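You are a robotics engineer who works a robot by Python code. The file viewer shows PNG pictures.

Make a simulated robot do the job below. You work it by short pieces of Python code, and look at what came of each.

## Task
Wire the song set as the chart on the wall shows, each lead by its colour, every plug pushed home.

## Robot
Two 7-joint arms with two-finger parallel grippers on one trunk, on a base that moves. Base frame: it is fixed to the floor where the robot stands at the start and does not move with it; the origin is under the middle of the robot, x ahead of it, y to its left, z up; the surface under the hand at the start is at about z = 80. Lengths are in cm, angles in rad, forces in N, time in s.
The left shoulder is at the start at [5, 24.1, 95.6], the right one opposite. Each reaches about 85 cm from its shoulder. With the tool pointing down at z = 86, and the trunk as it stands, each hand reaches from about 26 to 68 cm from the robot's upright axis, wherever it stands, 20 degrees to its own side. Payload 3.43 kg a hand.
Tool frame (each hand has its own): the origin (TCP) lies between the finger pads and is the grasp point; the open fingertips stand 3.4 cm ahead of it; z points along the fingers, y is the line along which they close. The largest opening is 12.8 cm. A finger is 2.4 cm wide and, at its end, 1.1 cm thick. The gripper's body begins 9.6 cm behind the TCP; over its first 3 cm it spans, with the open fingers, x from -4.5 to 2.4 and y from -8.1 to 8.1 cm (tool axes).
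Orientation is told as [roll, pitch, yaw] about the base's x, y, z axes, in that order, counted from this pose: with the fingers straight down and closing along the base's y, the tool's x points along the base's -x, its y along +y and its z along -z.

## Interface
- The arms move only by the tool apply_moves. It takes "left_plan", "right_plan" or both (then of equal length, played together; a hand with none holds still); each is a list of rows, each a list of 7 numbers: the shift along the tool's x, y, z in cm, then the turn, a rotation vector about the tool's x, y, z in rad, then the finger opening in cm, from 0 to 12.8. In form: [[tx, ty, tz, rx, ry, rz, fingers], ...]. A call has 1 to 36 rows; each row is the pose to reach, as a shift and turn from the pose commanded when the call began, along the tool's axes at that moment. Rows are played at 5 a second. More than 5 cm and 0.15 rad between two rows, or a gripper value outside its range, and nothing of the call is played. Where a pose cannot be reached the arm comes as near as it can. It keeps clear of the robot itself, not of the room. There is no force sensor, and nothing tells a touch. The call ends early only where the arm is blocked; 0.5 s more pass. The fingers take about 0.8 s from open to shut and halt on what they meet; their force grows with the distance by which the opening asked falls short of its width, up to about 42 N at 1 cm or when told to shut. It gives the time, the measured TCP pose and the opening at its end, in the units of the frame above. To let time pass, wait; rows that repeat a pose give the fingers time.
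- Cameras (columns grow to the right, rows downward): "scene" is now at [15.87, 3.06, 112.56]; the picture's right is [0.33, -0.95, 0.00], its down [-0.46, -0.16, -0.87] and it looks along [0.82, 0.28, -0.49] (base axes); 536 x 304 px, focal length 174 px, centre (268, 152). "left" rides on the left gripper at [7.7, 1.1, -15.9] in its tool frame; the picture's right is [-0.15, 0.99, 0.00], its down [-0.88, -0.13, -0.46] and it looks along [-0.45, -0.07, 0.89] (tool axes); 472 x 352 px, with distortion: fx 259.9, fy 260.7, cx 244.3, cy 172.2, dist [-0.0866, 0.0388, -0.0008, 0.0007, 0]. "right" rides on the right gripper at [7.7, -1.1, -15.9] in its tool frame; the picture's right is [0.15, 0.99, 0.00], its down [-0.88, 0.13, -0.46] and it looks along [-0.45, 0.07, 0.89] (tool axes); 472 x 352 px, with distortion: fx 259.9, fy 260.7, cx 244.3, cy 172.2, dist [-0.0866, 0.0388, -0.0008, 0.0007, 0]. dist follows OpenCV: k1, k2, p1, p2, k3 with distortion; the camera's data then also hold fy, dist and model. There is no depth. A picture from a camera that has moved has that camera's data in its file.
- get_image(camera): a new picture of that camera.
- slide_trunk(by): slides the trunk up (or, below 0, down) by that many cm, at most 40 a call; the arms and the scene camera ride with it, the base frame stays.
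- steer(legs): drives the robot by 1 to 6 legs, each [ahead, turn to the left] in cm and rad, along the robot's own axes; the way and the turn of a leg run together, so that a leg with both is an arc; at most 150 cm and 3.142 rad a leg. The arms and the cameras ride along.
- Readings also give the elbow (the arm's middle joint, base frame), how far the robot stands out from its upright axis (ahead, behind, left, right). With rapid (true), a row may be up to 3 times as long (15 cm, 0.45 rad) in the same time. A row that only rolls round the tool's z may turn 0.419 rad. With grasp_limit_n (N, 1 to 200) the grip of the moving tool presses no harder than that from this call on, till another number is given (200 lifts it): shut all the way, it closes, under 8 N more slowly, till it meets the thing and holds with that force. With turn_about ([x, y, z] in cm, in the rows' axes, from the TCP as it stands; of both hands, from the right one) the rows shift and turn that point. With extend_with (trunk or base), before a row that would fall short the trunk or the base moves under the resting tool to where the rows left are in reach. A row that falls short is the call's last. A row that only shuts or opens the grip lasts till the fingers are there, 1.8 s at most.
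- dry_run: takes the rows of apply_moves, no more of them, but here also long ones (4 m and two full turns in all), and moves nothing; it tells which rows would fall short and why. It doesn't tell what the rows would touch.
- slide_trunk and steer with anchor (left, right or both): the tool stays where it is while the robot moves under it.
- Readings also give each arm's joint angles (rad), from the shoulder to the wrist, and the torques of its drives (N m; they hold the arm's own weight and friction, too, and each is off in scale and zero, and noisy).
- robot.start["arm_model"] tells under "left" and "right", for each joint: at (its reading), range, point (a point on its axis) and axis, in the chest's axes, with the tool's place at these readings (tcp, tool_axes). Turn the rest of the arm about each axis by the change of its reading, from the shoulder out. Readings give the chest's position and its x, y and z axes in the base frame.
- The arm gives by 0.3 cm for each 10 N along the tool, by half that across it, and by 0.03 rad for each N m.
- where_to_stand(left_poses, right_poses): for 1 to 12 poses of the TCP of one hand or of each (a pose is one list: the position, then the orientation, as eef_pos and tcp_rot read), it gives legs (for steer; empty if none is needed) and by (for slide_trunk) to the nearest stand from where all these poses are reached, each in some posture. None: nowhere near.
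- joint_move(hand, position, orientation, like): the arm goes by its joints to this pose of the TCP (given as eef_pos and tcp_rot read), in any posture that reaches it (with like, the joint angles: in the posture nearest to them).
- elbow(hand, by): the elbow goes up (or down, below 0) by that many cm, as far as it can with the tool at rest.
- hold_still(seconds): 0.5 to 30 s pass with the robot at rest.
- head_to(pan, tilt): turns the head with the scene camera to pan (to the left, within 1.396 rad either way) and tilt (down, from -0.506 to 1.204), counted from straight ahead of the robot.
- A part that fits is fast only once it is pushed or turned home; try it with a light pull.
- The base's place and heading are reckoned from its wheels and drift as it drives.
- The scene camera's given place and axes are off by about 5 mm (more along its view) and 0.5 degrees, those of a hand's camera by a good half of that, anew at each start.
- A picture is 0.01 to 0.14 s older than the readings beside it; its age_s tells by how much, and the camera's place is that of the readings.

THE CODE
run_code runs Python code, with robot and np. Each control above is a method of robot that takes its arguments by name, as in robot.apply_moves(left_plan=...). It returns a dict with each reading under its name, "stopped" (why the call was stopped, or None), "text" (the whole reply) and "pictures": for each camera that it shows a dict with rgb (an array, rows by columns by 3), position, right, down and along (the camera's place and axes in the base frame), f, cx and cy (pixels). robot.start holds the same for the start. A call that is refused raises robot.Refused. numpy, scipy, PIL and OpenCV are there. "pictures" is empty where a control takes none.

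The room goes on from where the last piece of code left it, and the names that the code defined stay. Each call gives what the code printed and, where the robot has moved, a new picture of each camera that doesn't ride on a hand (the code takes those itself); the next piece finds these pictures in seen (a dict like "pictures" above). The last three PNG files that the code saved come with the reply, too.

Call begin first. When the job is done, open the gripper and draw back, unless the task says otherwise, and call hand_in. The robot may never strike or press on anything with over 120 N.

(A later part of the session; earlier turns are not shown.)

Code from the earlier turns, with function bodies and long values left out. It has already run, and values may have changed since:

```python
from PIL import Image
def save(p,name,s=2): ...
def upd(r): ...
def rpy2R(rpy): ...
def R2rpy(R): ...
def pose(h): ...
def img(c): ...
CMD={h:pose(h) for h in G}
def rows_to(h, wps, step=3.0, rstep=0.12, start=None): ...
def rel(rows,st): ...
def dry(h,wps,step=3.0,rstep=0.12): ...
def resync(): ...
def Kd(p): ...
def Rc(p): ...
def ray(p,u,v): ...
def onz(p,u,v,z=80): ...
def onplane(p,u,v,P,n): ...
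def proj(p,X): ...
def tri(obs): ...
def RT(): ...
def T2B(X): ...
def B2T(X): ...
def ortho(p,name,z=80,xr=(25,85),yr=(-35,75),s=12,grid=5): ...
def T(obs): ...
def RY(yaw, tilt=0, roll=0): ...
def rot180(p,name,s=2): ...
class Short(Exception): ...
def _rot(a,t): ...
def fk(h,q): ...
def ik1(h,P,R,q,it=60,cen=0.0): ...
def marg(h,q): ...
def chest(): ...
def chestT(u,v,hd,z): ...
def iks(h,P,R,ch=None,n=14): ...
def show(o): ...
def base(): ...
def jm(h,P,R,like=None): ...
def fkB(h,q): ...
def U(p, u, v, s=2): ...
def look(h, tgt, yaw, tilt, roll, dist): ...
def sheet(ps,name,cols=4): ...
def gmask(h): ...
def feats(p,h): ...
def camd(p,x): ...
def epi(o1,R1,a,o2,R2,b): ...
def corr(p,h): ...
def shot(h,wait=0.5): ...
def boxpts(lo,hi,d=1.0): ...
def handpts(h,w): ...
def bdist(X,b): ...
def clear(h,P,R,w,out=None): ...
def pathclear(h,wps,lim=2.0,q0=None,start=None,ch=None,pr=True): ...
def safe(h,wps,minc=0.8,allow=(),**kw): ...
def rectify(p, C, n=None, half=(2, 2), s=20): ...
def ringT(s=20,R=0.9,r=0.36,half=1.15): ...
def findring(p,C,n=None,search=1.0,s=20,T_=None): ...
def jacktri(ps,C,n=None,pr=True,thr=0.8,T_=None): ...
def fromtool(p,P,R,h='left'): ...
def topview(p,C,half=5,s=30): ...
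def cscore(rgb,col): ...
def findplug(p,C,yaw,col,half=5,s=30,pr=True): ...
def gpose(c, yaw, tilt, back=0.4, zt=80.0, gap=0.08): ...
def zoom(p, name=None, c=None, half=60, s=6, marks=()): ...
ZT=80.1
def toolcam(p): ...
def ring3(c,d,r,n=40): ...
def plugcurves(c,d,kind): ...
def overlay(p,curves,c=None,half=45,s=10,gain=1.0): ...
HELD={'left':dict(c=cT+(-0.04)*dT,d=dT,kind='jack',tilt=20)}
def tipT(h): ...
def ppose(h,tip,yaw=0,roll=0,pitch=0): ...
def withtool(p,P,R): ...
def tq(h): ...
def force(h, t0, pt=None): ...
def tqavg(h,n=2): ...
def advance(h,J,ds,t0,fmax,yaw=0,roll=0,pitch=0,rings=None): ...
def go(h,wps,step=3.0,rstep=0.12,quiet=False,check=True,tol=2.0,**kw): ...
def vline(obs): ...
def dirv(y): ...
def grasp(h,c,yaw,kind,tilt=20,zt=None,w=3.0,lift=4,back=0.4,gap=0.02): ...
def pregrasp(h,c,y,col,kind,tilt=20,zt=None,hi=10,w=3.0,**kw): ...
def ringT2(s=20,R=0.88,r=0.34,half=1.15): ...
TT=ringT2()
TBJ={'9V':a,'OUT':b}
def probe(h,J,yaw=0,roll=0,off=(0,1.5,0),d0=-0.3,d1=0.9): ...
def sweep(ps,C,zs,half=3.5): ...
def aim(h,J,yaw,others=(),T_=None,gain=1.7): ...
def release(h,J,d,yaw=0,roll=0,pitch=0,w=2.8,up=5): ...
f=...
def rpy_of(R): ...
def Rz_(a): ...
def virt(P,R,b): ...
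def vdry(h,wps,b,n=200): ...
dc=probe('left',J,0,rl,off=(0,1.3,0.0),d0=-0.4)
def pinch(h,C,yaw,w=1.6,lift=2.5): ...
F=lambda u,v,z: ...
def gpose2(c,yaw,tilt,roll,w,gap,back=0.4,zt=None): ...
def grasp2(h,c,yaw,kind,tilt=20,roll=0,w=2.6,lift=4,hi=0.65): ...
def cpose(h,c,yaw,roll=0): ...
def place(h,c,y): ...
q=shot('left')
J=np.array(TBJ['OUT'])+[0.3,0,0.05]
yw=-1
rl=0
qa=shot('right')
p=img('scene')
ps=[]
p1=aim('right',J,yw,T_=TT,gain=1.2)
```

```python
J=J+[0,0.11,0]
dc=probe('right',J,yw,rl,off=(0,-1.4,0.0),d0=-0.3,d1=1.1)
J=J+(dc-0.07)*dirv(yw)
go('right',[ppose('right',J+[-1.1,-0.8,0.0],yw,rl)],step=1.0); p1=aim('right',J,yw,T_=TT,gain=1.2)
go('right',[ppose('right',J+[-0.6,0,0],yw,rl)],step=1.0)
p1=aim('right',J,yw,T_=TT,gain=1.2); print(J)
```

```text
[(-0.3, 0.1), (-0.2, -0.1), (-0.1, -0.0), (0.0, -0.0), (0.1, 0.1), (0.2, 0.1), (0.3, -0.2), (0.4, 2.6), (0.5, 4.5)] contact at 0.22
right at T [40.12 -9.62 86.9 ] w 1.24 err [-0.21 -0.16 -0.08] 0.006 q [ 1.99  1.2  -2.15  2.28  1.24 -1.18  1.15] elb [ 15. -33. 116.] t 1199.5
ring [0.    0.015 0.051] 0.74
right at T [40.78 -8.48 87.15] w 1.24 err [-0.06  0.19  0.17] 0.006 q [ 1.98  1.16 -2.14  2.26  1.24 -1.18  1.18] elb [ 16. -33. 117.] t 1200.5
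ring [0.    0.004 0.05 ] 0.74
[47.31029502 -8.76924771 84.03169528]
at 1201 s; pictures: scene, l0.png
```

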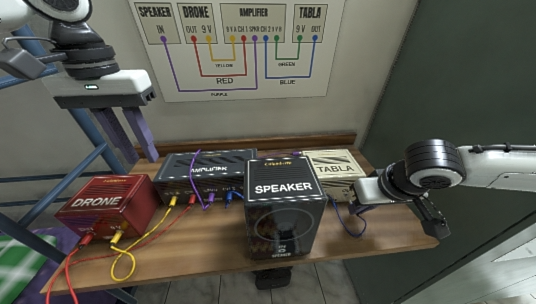

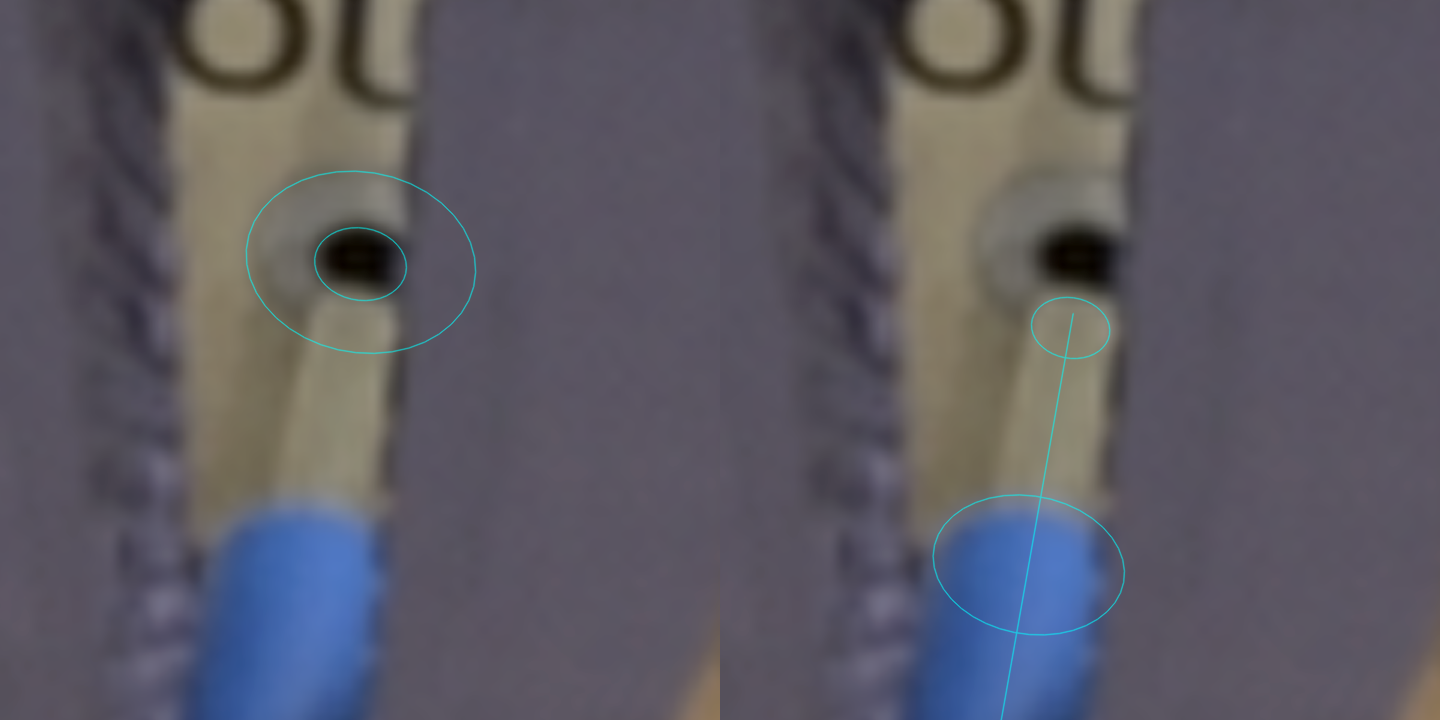

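```python
J=J+[0.03,0,0.0]
go('right',[ppose('right',J-0.45*dirv(yw),yw,rl)],quiet=True); t0=tqavg('right')
p,d=advance('right',J,[-0.2,0,0.25,0.5,0.8,1.2,1.6,2.0],t0,7.5,yaw=yw,roll=rl)
```

```text
-0.20 F [ 0.6  0.  -1. ] dev [-0.18 -0.01  0.01] w 1.24 
0.00 F [ 0.4 -0.2 -0.4] dev [-0.14  0.03  0.02] w 1.24 
0.25 F [ 0.2  0.1 -0.1] dev [-0.21  0.1   0.11] w 1.24 
0.50 F [-0.3  0.1 -1. ] dev [-0.18  0.11  0.07] w 1.24 
0.80 F [ 0.7  0.2 -1.4] dev [-0.21  0.03  0.02] w 1.24 
1.20 F [-1.   0.4 -3.5] dev [-0.21  0.1  -0.1 ] w 1.24 
1.60 F [-3.8  0.4 -2.7] dev [-0.4   0.11  0.06] w 1.24 
2.00 F [-2.8  0.8 -4. ] dev [-0.2   0.06 -0.05] w 1.24
at 1211 s; pictures: scene, l0.png
```

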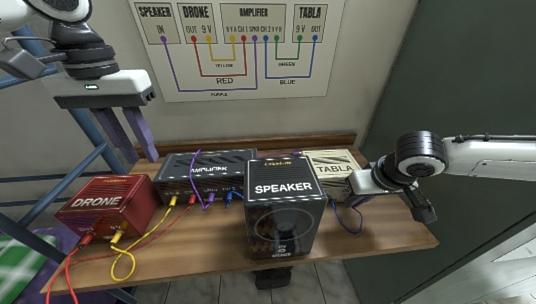

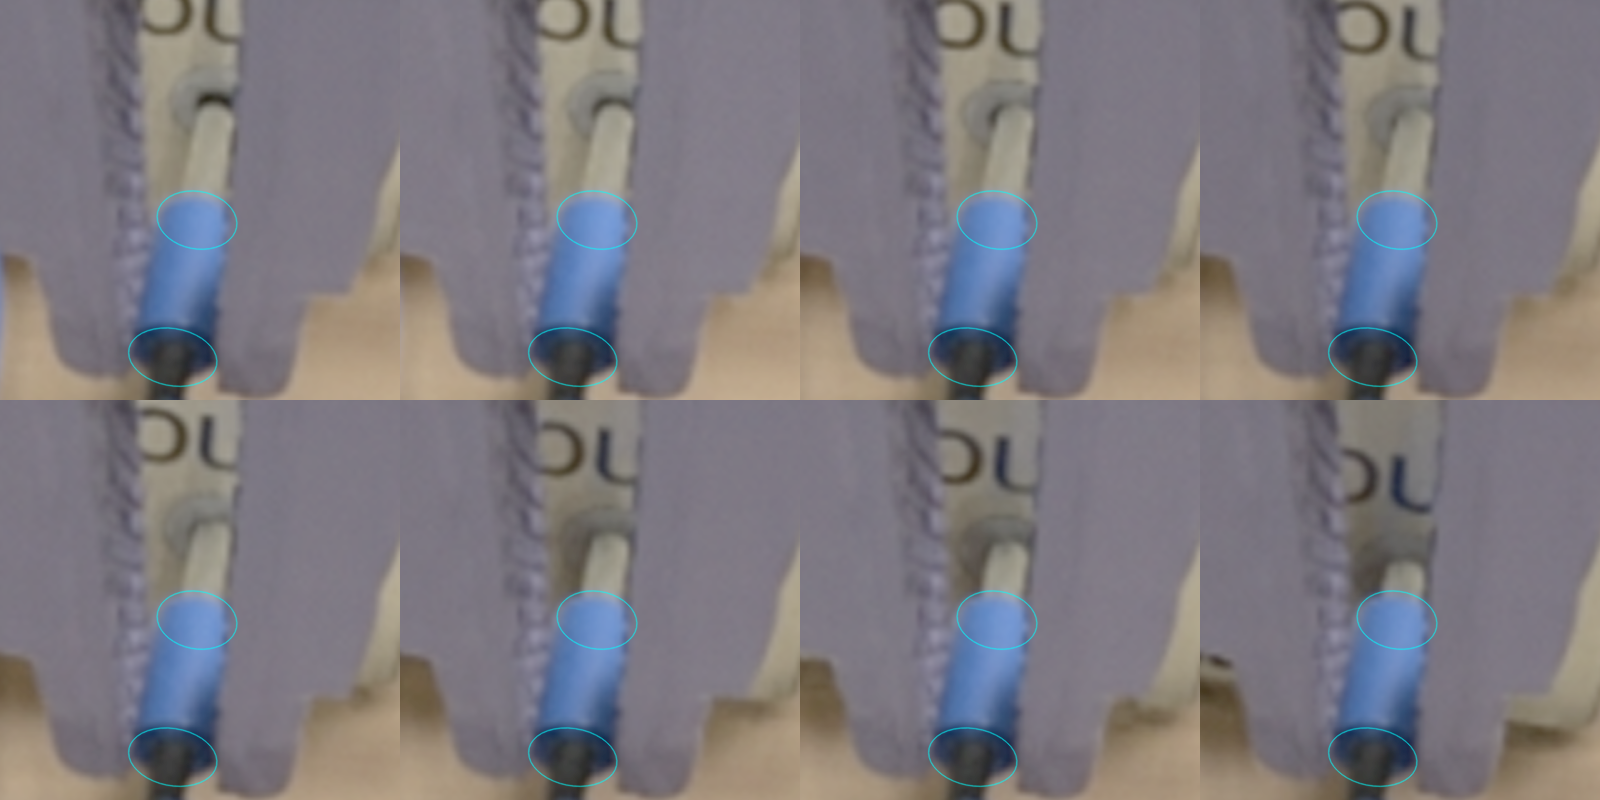

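```python
J=J+[0,0.01,-0.15]
p,d=advance('right',J,[2.1,2.3,2.5,2.7,2.9,3.1,3.25,3.4,3.55,3.7,3.82,3.94,4.06],t0,13.5,yaw=yw,roll=rl)
```

```text
2.10 F [-5.1  0.3  0. ] dev [-0.15 -0.06  0.07] w 1.24 
2.30 F [-6.5  0.2  0.2] dev [-0.3  -0.06  0.07] w 1.24 
2.50 F [-9.   0.1  0.9] dev [-0.56 -0.02  0.05] w 1.24 
2.70 F [-12.    0.6   1.3] dev [-0.68  0.04  0.13] w 1.24 
2.90 F [-8.8  0.5  0.5] dev [-0.46 -0.15  0.17] w 1.24 
3.10 F [-8.9  0.4  0.7] dev [-0.52  0.1   0.12] w 1.24 
3.25 F [-8.4  0.2  0.4] dev [-0.44  0.07  0.18] w 1.24 
3.40 F [-8.8  0.4  0.7] dev [-0.39 -0.    0.1 ] w 1.24 
3.55 F [-10.    0.4   1.2] dev [-0.44 -0.01  0.01] w 1.24 
3.70 F [-11.3   0.4   1.2] dev [-0.59 -0.01  0.01] w 1.24 
3.82 F [-12.9   0.1   1.8] dev [-0.68 -0.01  0.02] w 1.24 
3.94 F [-13.7  -0.3   1.9] dev [-0.79 -0.07 -0.01] w 1.24
at 1222 s; pictures: scene, l0.png
```

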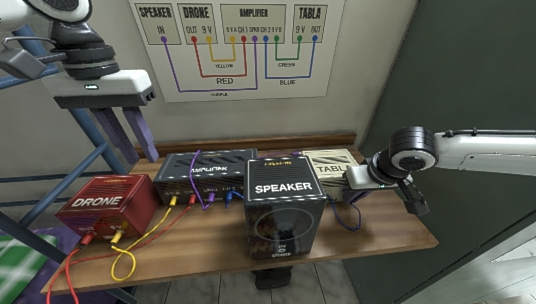

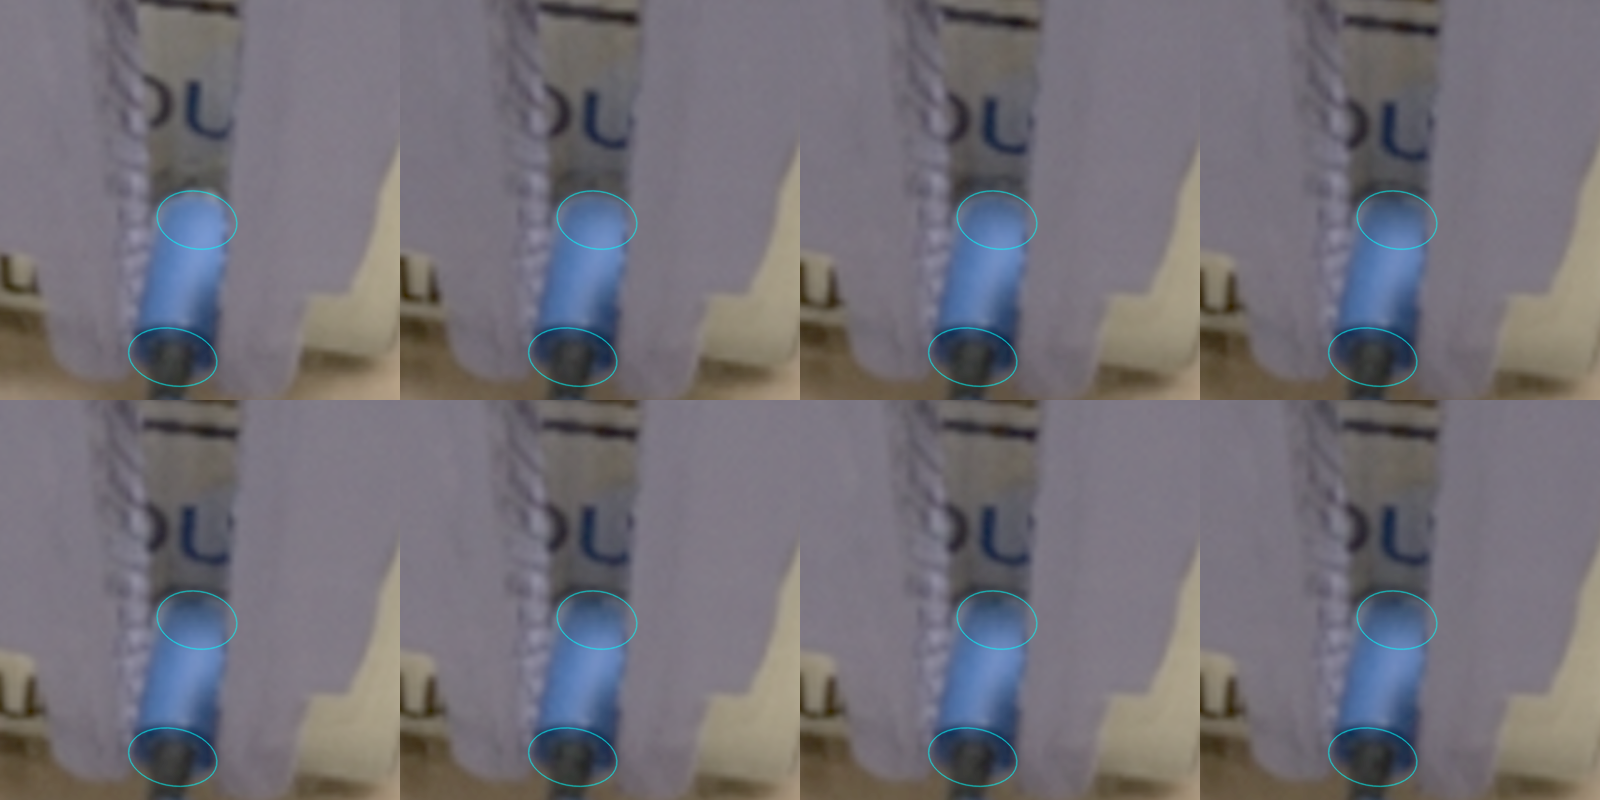

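```python
q=release('right',J,d,yw,rl,w=2.8,up=5); rot180(q,'l1.png'); TBJ2={'OUT':J.copy()}
P,R=CMD['right']; safe('right',[(P+RT()@np.array([-1,-3,4.]),R,2.8)]); q=shot('right'); rot180(q,'l2.png')
```

```text
3.82 [-11.5   0.1   1.4]; 3.70 [-8.9  0.4 -0.6]; 3.58 [-6.9  0.5 -1.7]; 3.46 [-6.   0.1 -0.1]; 3.34 [-3.6 -0.2 -0.9]; 3.22 [ 2.9 -0.5  0.8]; right at T [42.82 -8.69 91.5 ] w 2.82 err [-0.16 -0.   -0.03] 0.003 q [ 2.04  1.14 -2.06  2.19  1.38 -1.24  1.09] elb [ 17. -32. 118.] t 1231.9
  near {'finger-tabla': 1.7}
right at T [ 41.8  -11.46  95.54] w 2.82 err [-0.18  0.22  0.01] 0.003 q [ 2.13  1.25 -2.    2.19  1.49 -1.35  0.95] elb [ 14. -34. 118.] t 1233.3
at 1234 s; pictures: scene, l1.png, l2.png
```

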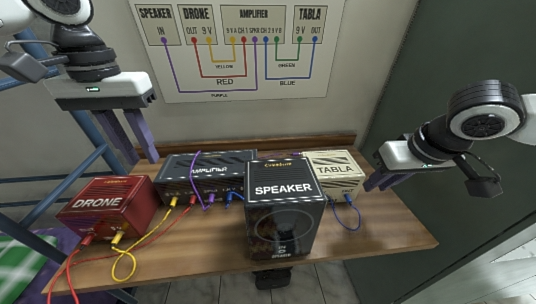

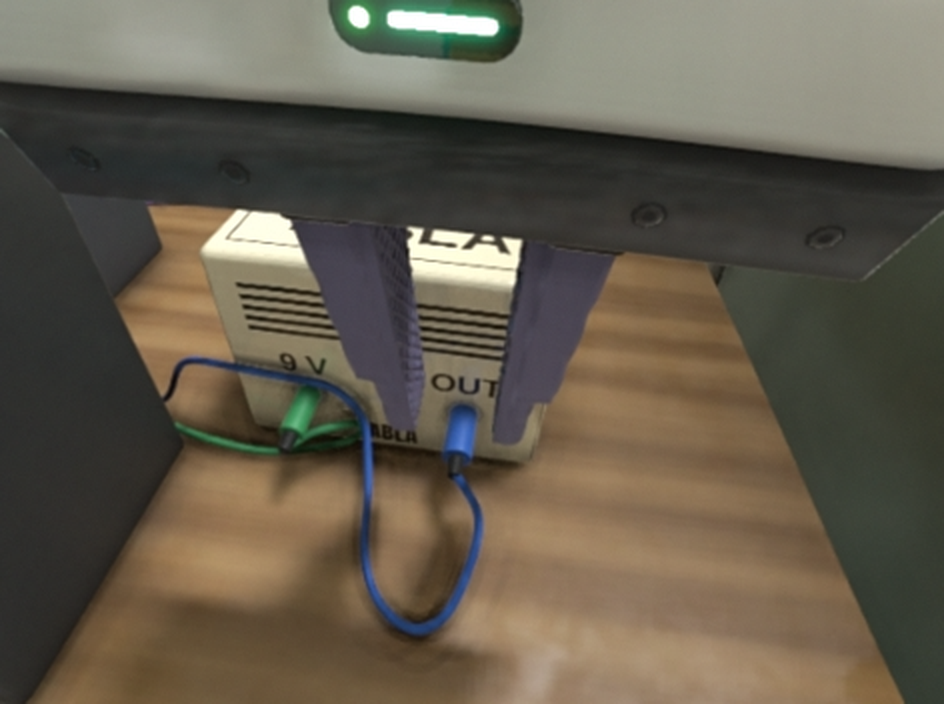

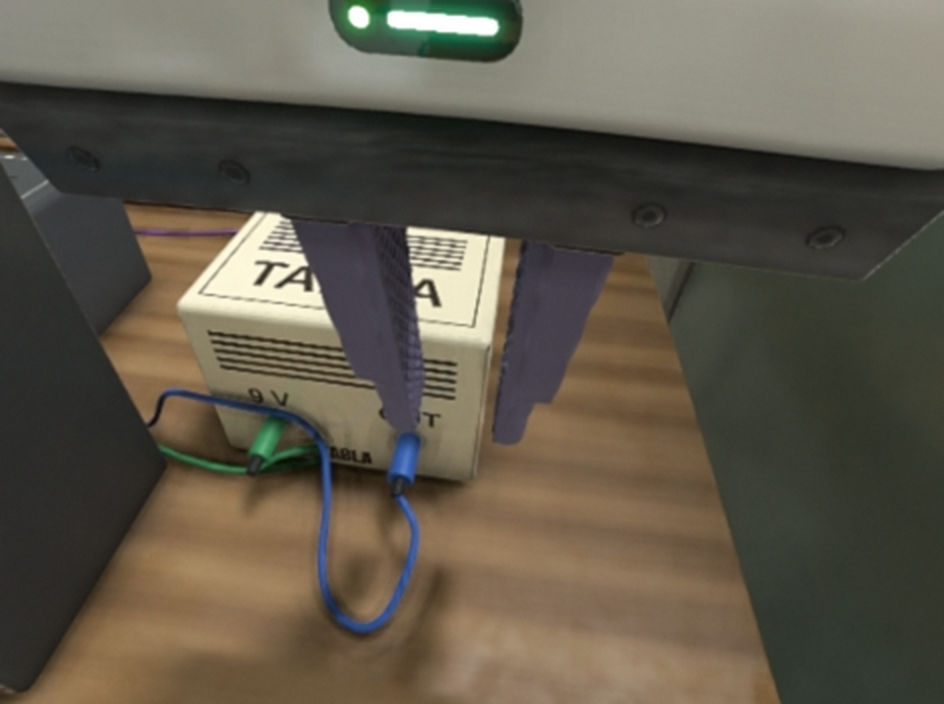

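```python
HELD.pop('right',None)
safe('right',[(T2B([45,-7,104]),RY(-5,15),3.0),(T2B([53,3,108]),RY(-40,5),3.0)],quiet=True)
r=upd(robot.steer(legs=[[11.4,0]])); print(r['stopped'],base(),np.round(B2T(r['right_elbow']))); upd(robot.hold_still(seconds=1.0)); resync()
safe('right',[(T2B([69,5,97]),RY(-85,15,8),4.0)])
q=shot('right'); rot180(q,'l1.png'); c1,y1,im=findplug(q,np.array([73.7,1,ZT+0.675]),-85,'purple'); ortho(q,'l2.png',z=80.3,xr=(60,82),yr=(-10,20),s=30)
```

```text
None [10.1 19.   0.1] [ 40. -15. 128.]
right at T [68.96  5.   96.96] w 3.99 err [-0.04  0.   -0.04] 0.004 q [ 2.01  0.2  -2.1   1.17  1.85 -1.45  2.35] elb [ 43.  -9. 124.] t 1240.6
purple centre [73.54  1.08] yaw -84.4 L 3.29 W 1.47
at 1241 s; pictures: scene, l1.png, l2.png
```

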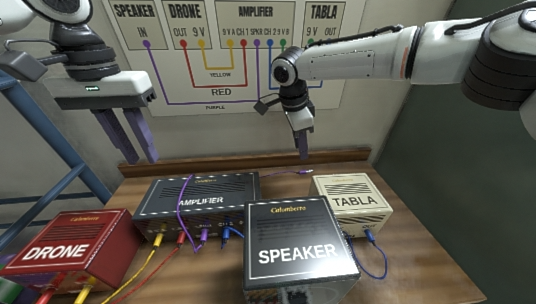

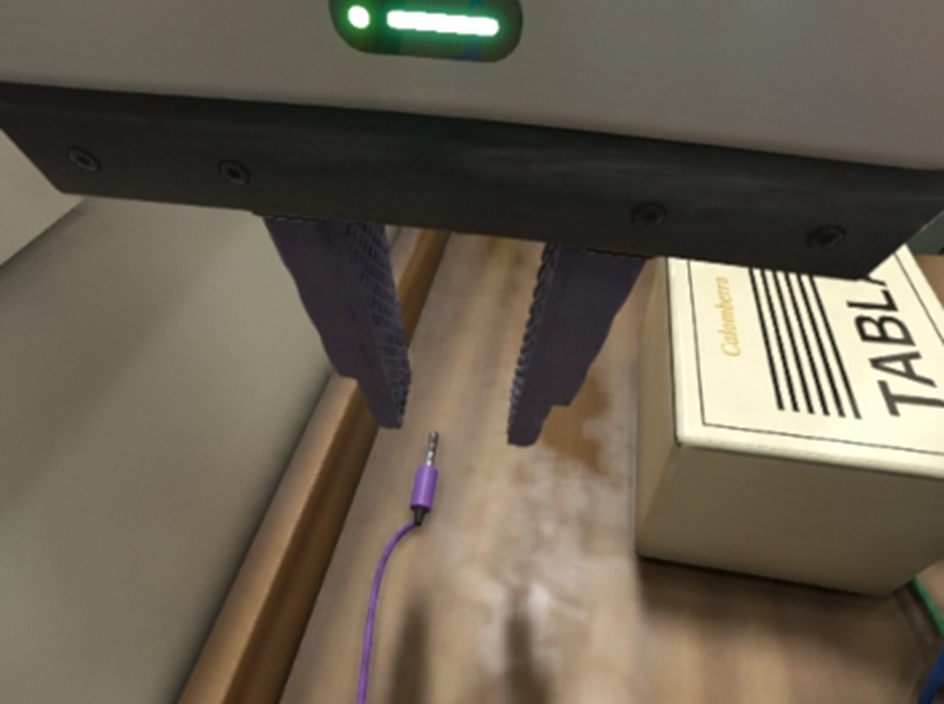

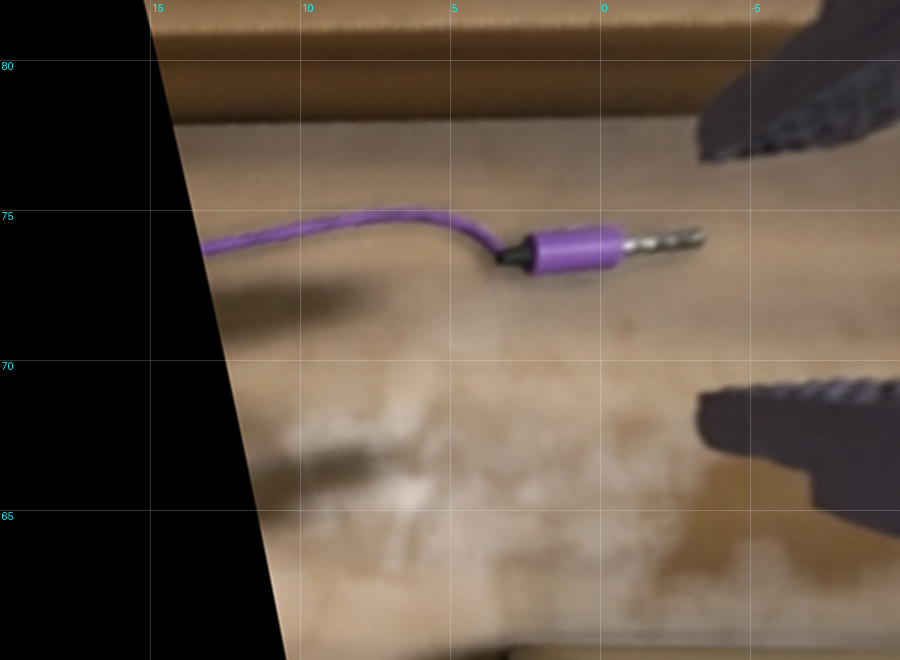

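```python
c=c1-0.3*dirv(y1)
P,R=gpose2(c,y1,20,8,2.6,0.15)
print({k:round(float(v),1) for k,v in clear('right',P,R,2.6).items() if v<3})
safe('right',[(P-R[:,2]*7,R,2.6),(P-R[:,2]*2.3,R,2.6)],step=1.5)
pg=shot('right'); pc=withtool(pg,*CMD['right']); c2,y2,im2=findplug(pc,c,y1,'purple'); c2=c2-0.3*dirv(y2)
Image.fromarray(overlay(pc,plugcurves(T2B(c2),RT()@dirv(y2),'jack'),gain=1.5,half=45)).save('l2.png'); rot180(pg,'l1.png')
```

```text
{('finger', 'table'): 0.1, ('finger', 'lip'): 1.2, ('body', 'wall'): 1.3}
  near {'finger-lip': 1.8, 'body-wall': 1.7}
right at T [72.36  3.82 86.34] w 2.57 err [-0.14  0.11  0.05] 0.006 q [ 1.76  0.09 -2.16  0.95  1.7  -1.36  2.32] elb [ 46.  -6. 117.] t 1243.2
purple centre [73.8   0.85] yaw -84.0 L 3.35 W 1.43
at 1244 s; pictures: scene, l2.png, l1.png
```

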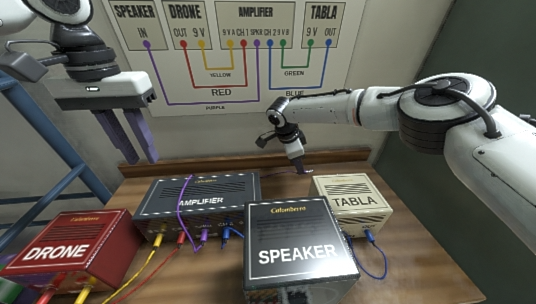

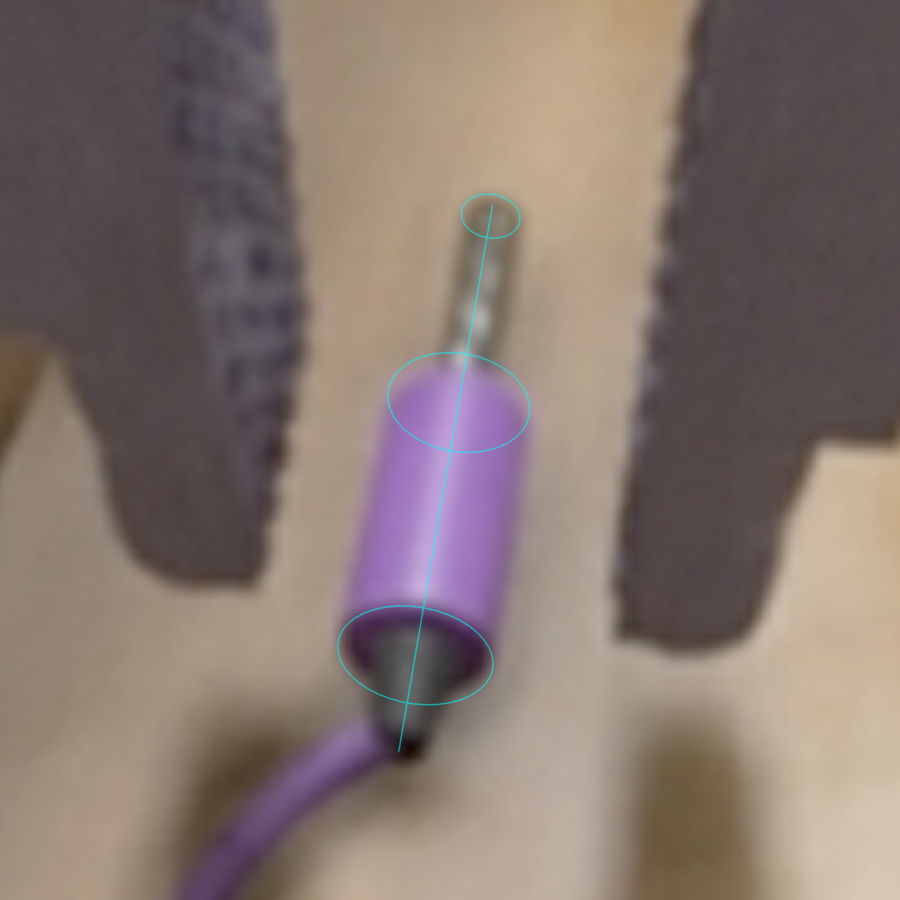

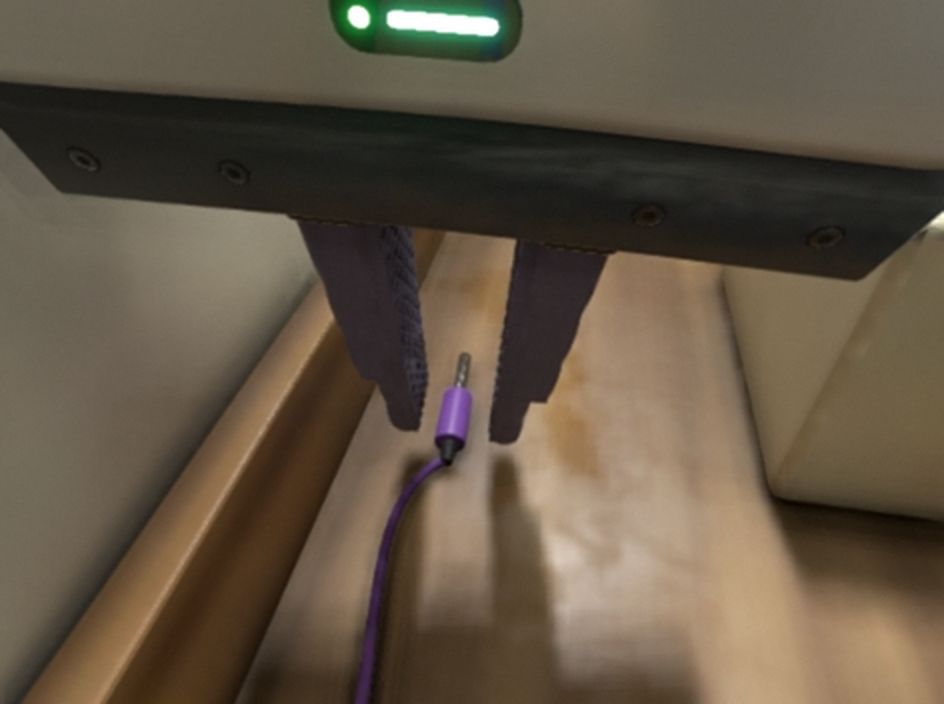

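```python
pre,p=grasp2('right',c2,y2,'jack',tilt=20,roll=8,w=2.4,hi=0.45,lift=2); print(HELD['right'])
```

```text
{('finger', 'table'): -0.0, ('finger', 'lip'): 1.0, ('body', 'wall'): 1.0}
touch [(0.45, -0.1), (0.35, 0.1), (0.25, 0.2), (0.15, -0.4), (0.05, 0.2), (-0.05, 0.1), (-0.15, 0.4), (-0.25, 2.7)] table at 79.96
right at T [73.06  2.68 85.72] w 1.19 err [-0.1   0.01 -0.11] 0.003 q [ 1.74  0.11 -2.14  0.92  1.68 -1.35  2.28] elb [ 46.  -7. 117.] t 1259.4
{'c': array([-3.75877048e-01,  4.81320086e-15,  3.57628461e+00]), 'd': array([-9.39692621e-01, -2.15781255e-16,  3.42020143e-01]), 'kind': 'jack', 'tilt': 20}
at 1260 s; pictures: scene, l0.png
```

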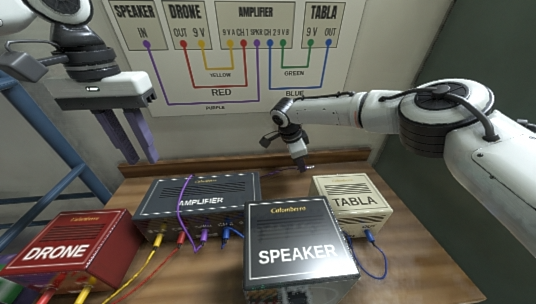

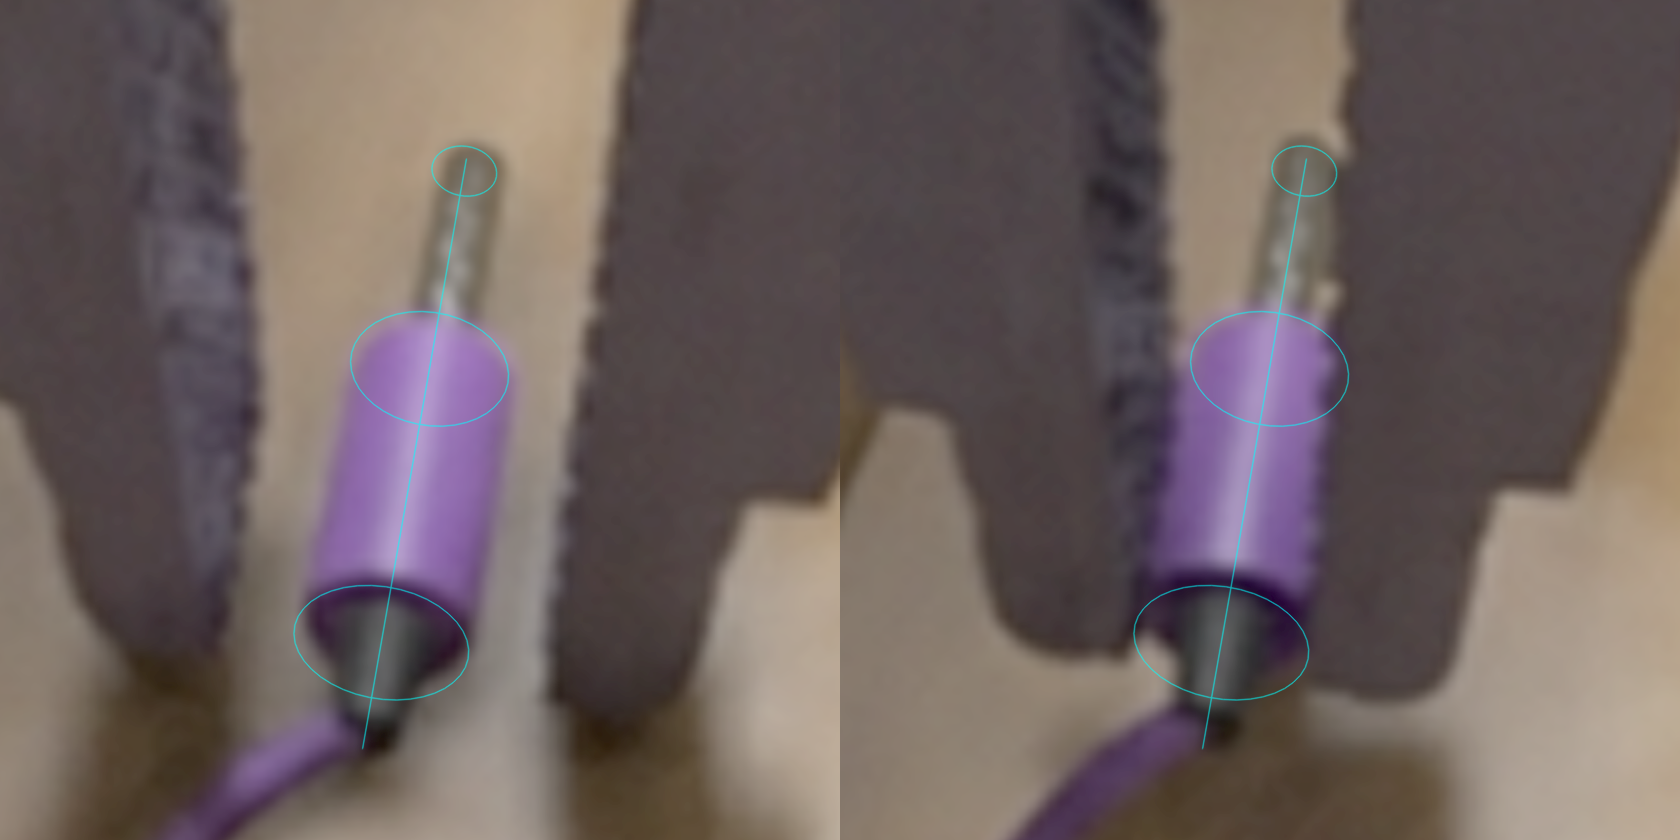

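```python
cP=np.array([67.5,1.5,ZT+0.675]); yP=-92
safe('right',[cpose('right',cP+[0,0,2.5],yP),cpose('right',cP+[0,0,1.2],yP)],step=1.0,allow=('finger-table',))
q=place('right',cP,yP); rot180(q,'l1.png'); c1,y1,im=findplug(q,cP,yP,'purple')
```

```text
near {'finger-table': 1.5}
right at T [67.53  2.97 85.23] w 1.19 err [-0.03 -0.11  0.02] 0.007 q [ 1.75  0.13 -2.13  1.    1.79 -1.49  2.41] elb [ 46.  -7. 116.] t 1261.7
[(0.35, -0.0), (0.25, -0.4), (0.15, -0.4), (0.05, 0.0), (-0.05, 0.4), (-0.15, 0.7), (-0.25, 1.3), (-0.35, 2.5)]
right at T [67.61  4.46 87.72] w 3.42 err [0.01 0.02 0.19] 0.006 q [ 1.77  0.1  -2.11  0.98  1.8  -1.53  2.4 ] elb [ 46.  -6. 118.] t 1279.7
purple centre [67.24  1.26] yaw -93.2 L 3.34 W 1.42
at 1281 s; pictures: scene, l0.png, l1.png
```

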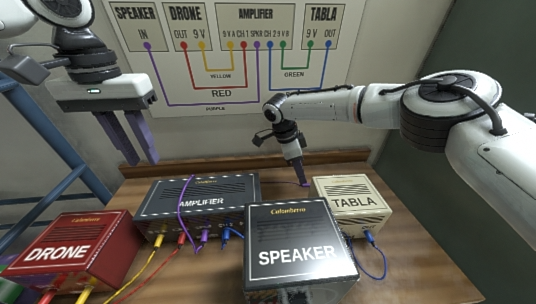

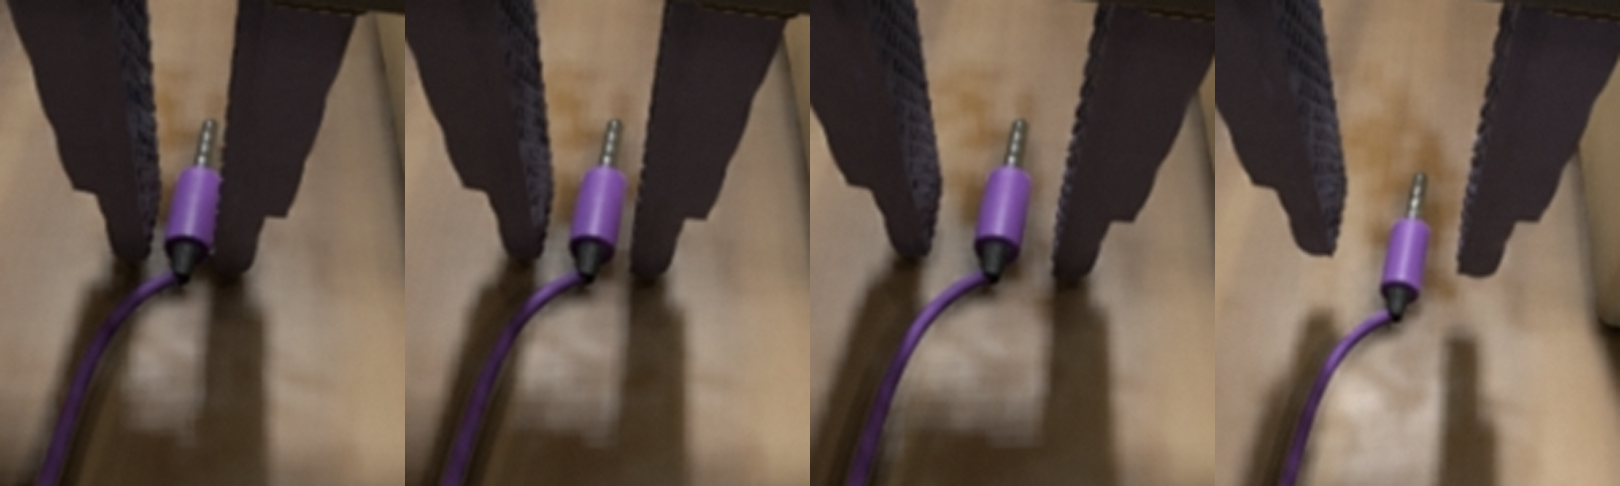

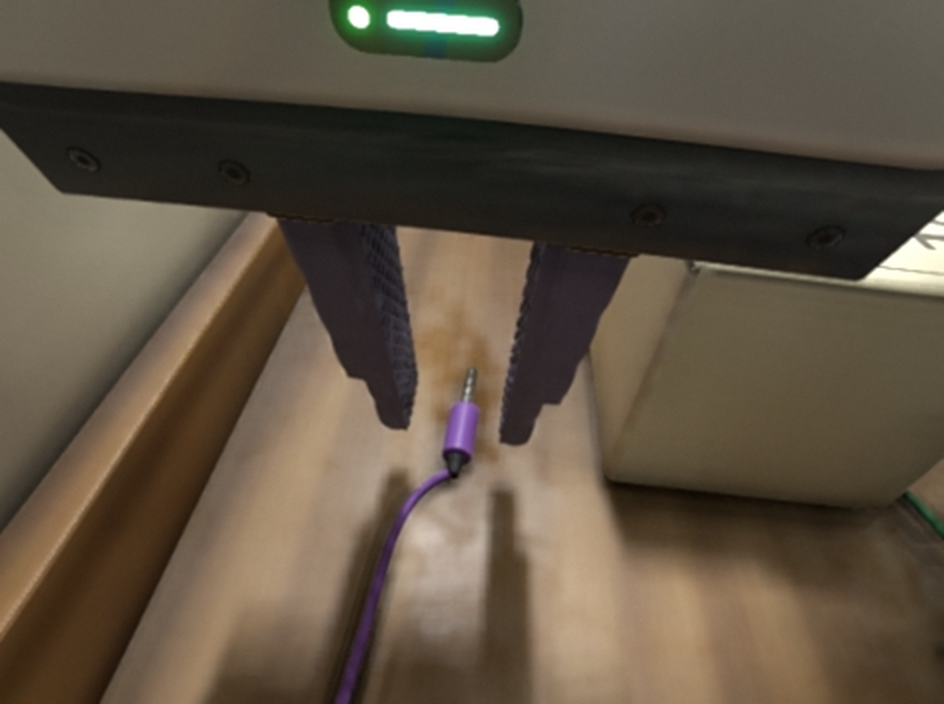

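```python
c2,y2,im2=findplug(withtool(q,*CMD['right']),cP,yP,'purple'); c2=c2-0.36*dirv(y2)
pre,p=grasp2('right',c2,y2,'jack',tilt=20,roll=0,w=2.8,hi=0.35,lift=4); print(HELD['right'])
```

```text
purple centre [67.36  1.31] yaw -93.2 L 3.33 W 1.41
{('finger', 'table'): 0.0, ('body', 'tabla'): 1.8}
touch [(0.35, -0.3), (0.25, 0.2), (0.15, 0.1), (0.05, 0.3), (-0.05, -0.1), (-0.15, 2.0), (-0.25, 4.8)] table at 80.04
right at T [67.36  3.02 87.71] w 1.28 err [-0.1  -0.13  0.04] 0.005 q [ 1.76  0.13 -2.1   1.01  1.78 -1.53  2.43] elb [ 46.  -7. 118.] t 1295.6
{'c': array([-3.75877048e-01, -1.08722845e-14,  3.27653590e+00]), 'd': array([-9.39692621e-01, -8.12099003e-18,  3.42020143e-01]), 'kind': 'jack', 'tilt': 20}
at 1296 s; pictures: scene, l0.png
```

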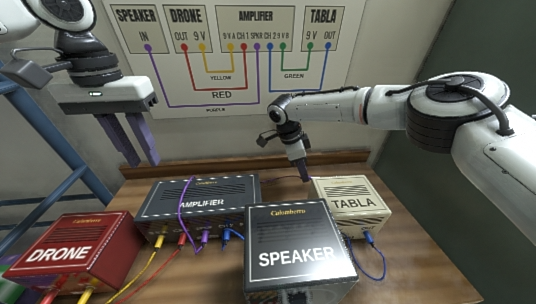

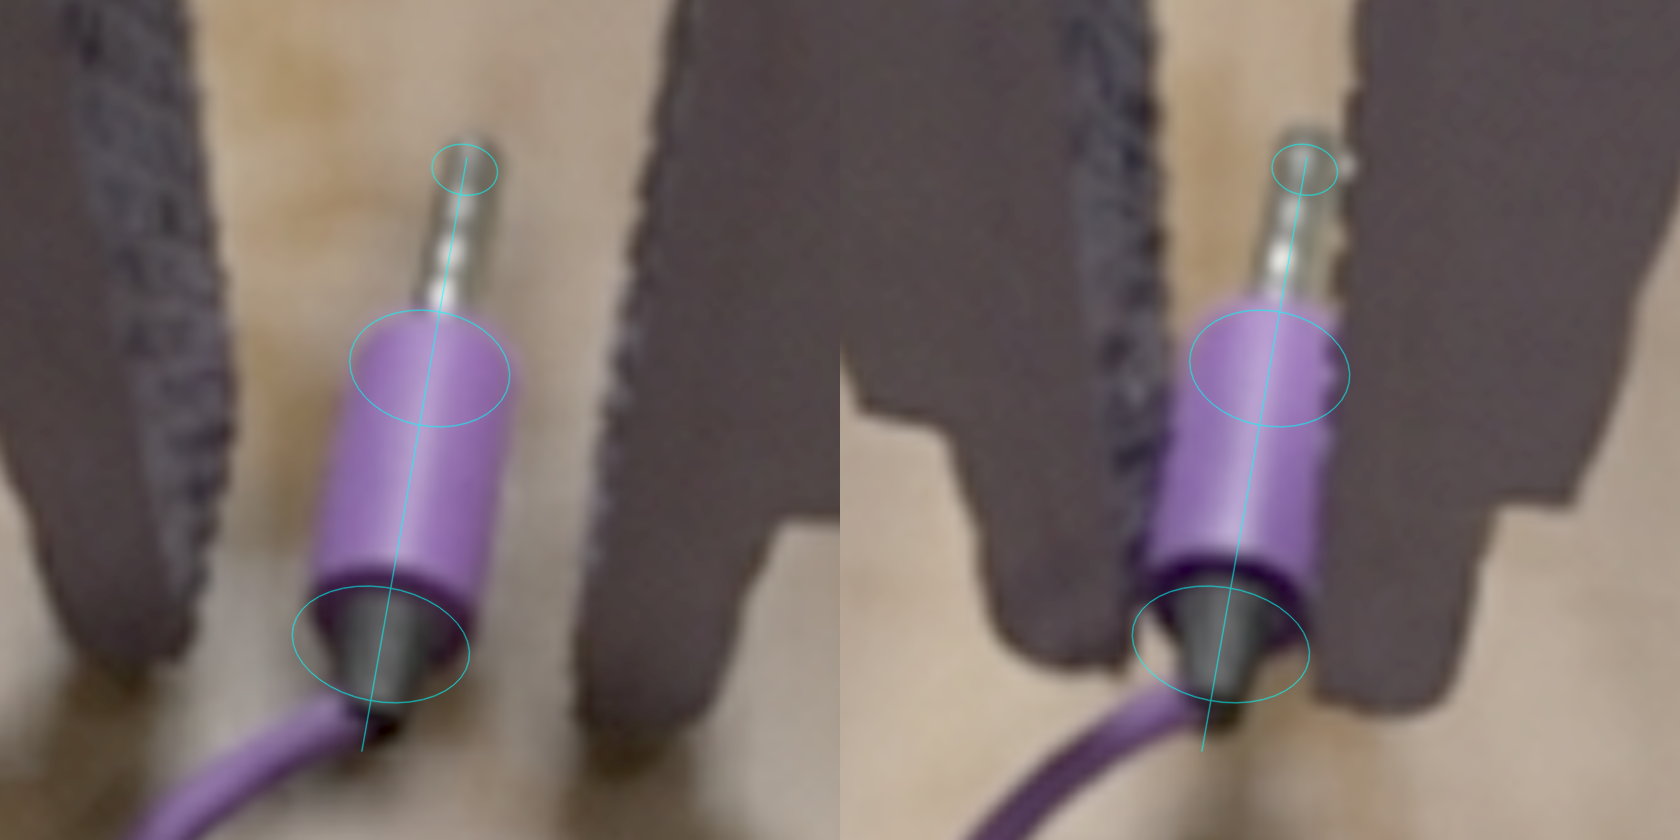

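```python
HELD['right']['c']=HELD['right']['c']+0.22*HELD['right']['d']
JS=np.array([33.0,13.7,84.0])
safe('right',[(T2B([66.5,5,99]),RY(-70,20),0.0),(T2B([62,7,111]),RY(-25,20),0.0)],step=2.0)
r=upd(robot.steer(legs=[[-11.5,0]],anchor='right')); print(r['stopped'],base(),np.round(B2T(r['right_elbow']))); upd(robot.hold_still(seconds=0.5)); resync()
safe('right',[(T2B([50,0,113]),RY(-10,20),0.0)],step=2.0)
for b in [(-10,19.3,0),(-14,19.3,0),(-18,19.3,0),(-22,19.3,0),(-26,19.3,0)]:
    vdry('right',[ppose('right',[30,0,105],0,0),ppose('right',JS+[-4,-5,6],0,0),ppose('right',JS+[-4,0,0],0,0),ppose('right',JS+[4,0,0],0,0)],b,200)
q=shot('right'); rot180(q,'l1.png'); q=shot('left'); rot180(q,'l2.png')
p=img('scene'); Image.fromarray(p['rgb'][60:260,140:400]).resize((1300,1000),Image.LANCZOS).save('s0.png')
```

```text
right at T [ 62.01   7.14 111.04] w 1.28 err [0.01 0.14 0.04] 0.005 q [ 2.22  0.4  -1.81  1.53  1.8  -1.6   1.5 ] elb [ 39. -15. 131.] t 1299.1
None [-2.1 18.9  0.1] [ 31.  -7. 127.]
right at T [5.0120e+01 1.0000e-01 1.1307e+02] w 1.28 err [0.12 0.1  0.07] 0.003 q [ 2.23  0.65 -1.77  1.62  1.79 -1.61  1.12] elb [ 24. -22. 129.] t 1304.5
(-10, 19.3, 0) 19 every row is in reach
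(-14, 19.3, 0) 17 every row is in reach
(-18, 19.3, 0) 16 every row is in reach
(-22, 19.3, 0) 15 every row is in reach
(-26, 19.3, 0) 14 every row is in reach
at 1306 s; pictures: scene, l1.png, l2.png, s0.png
```

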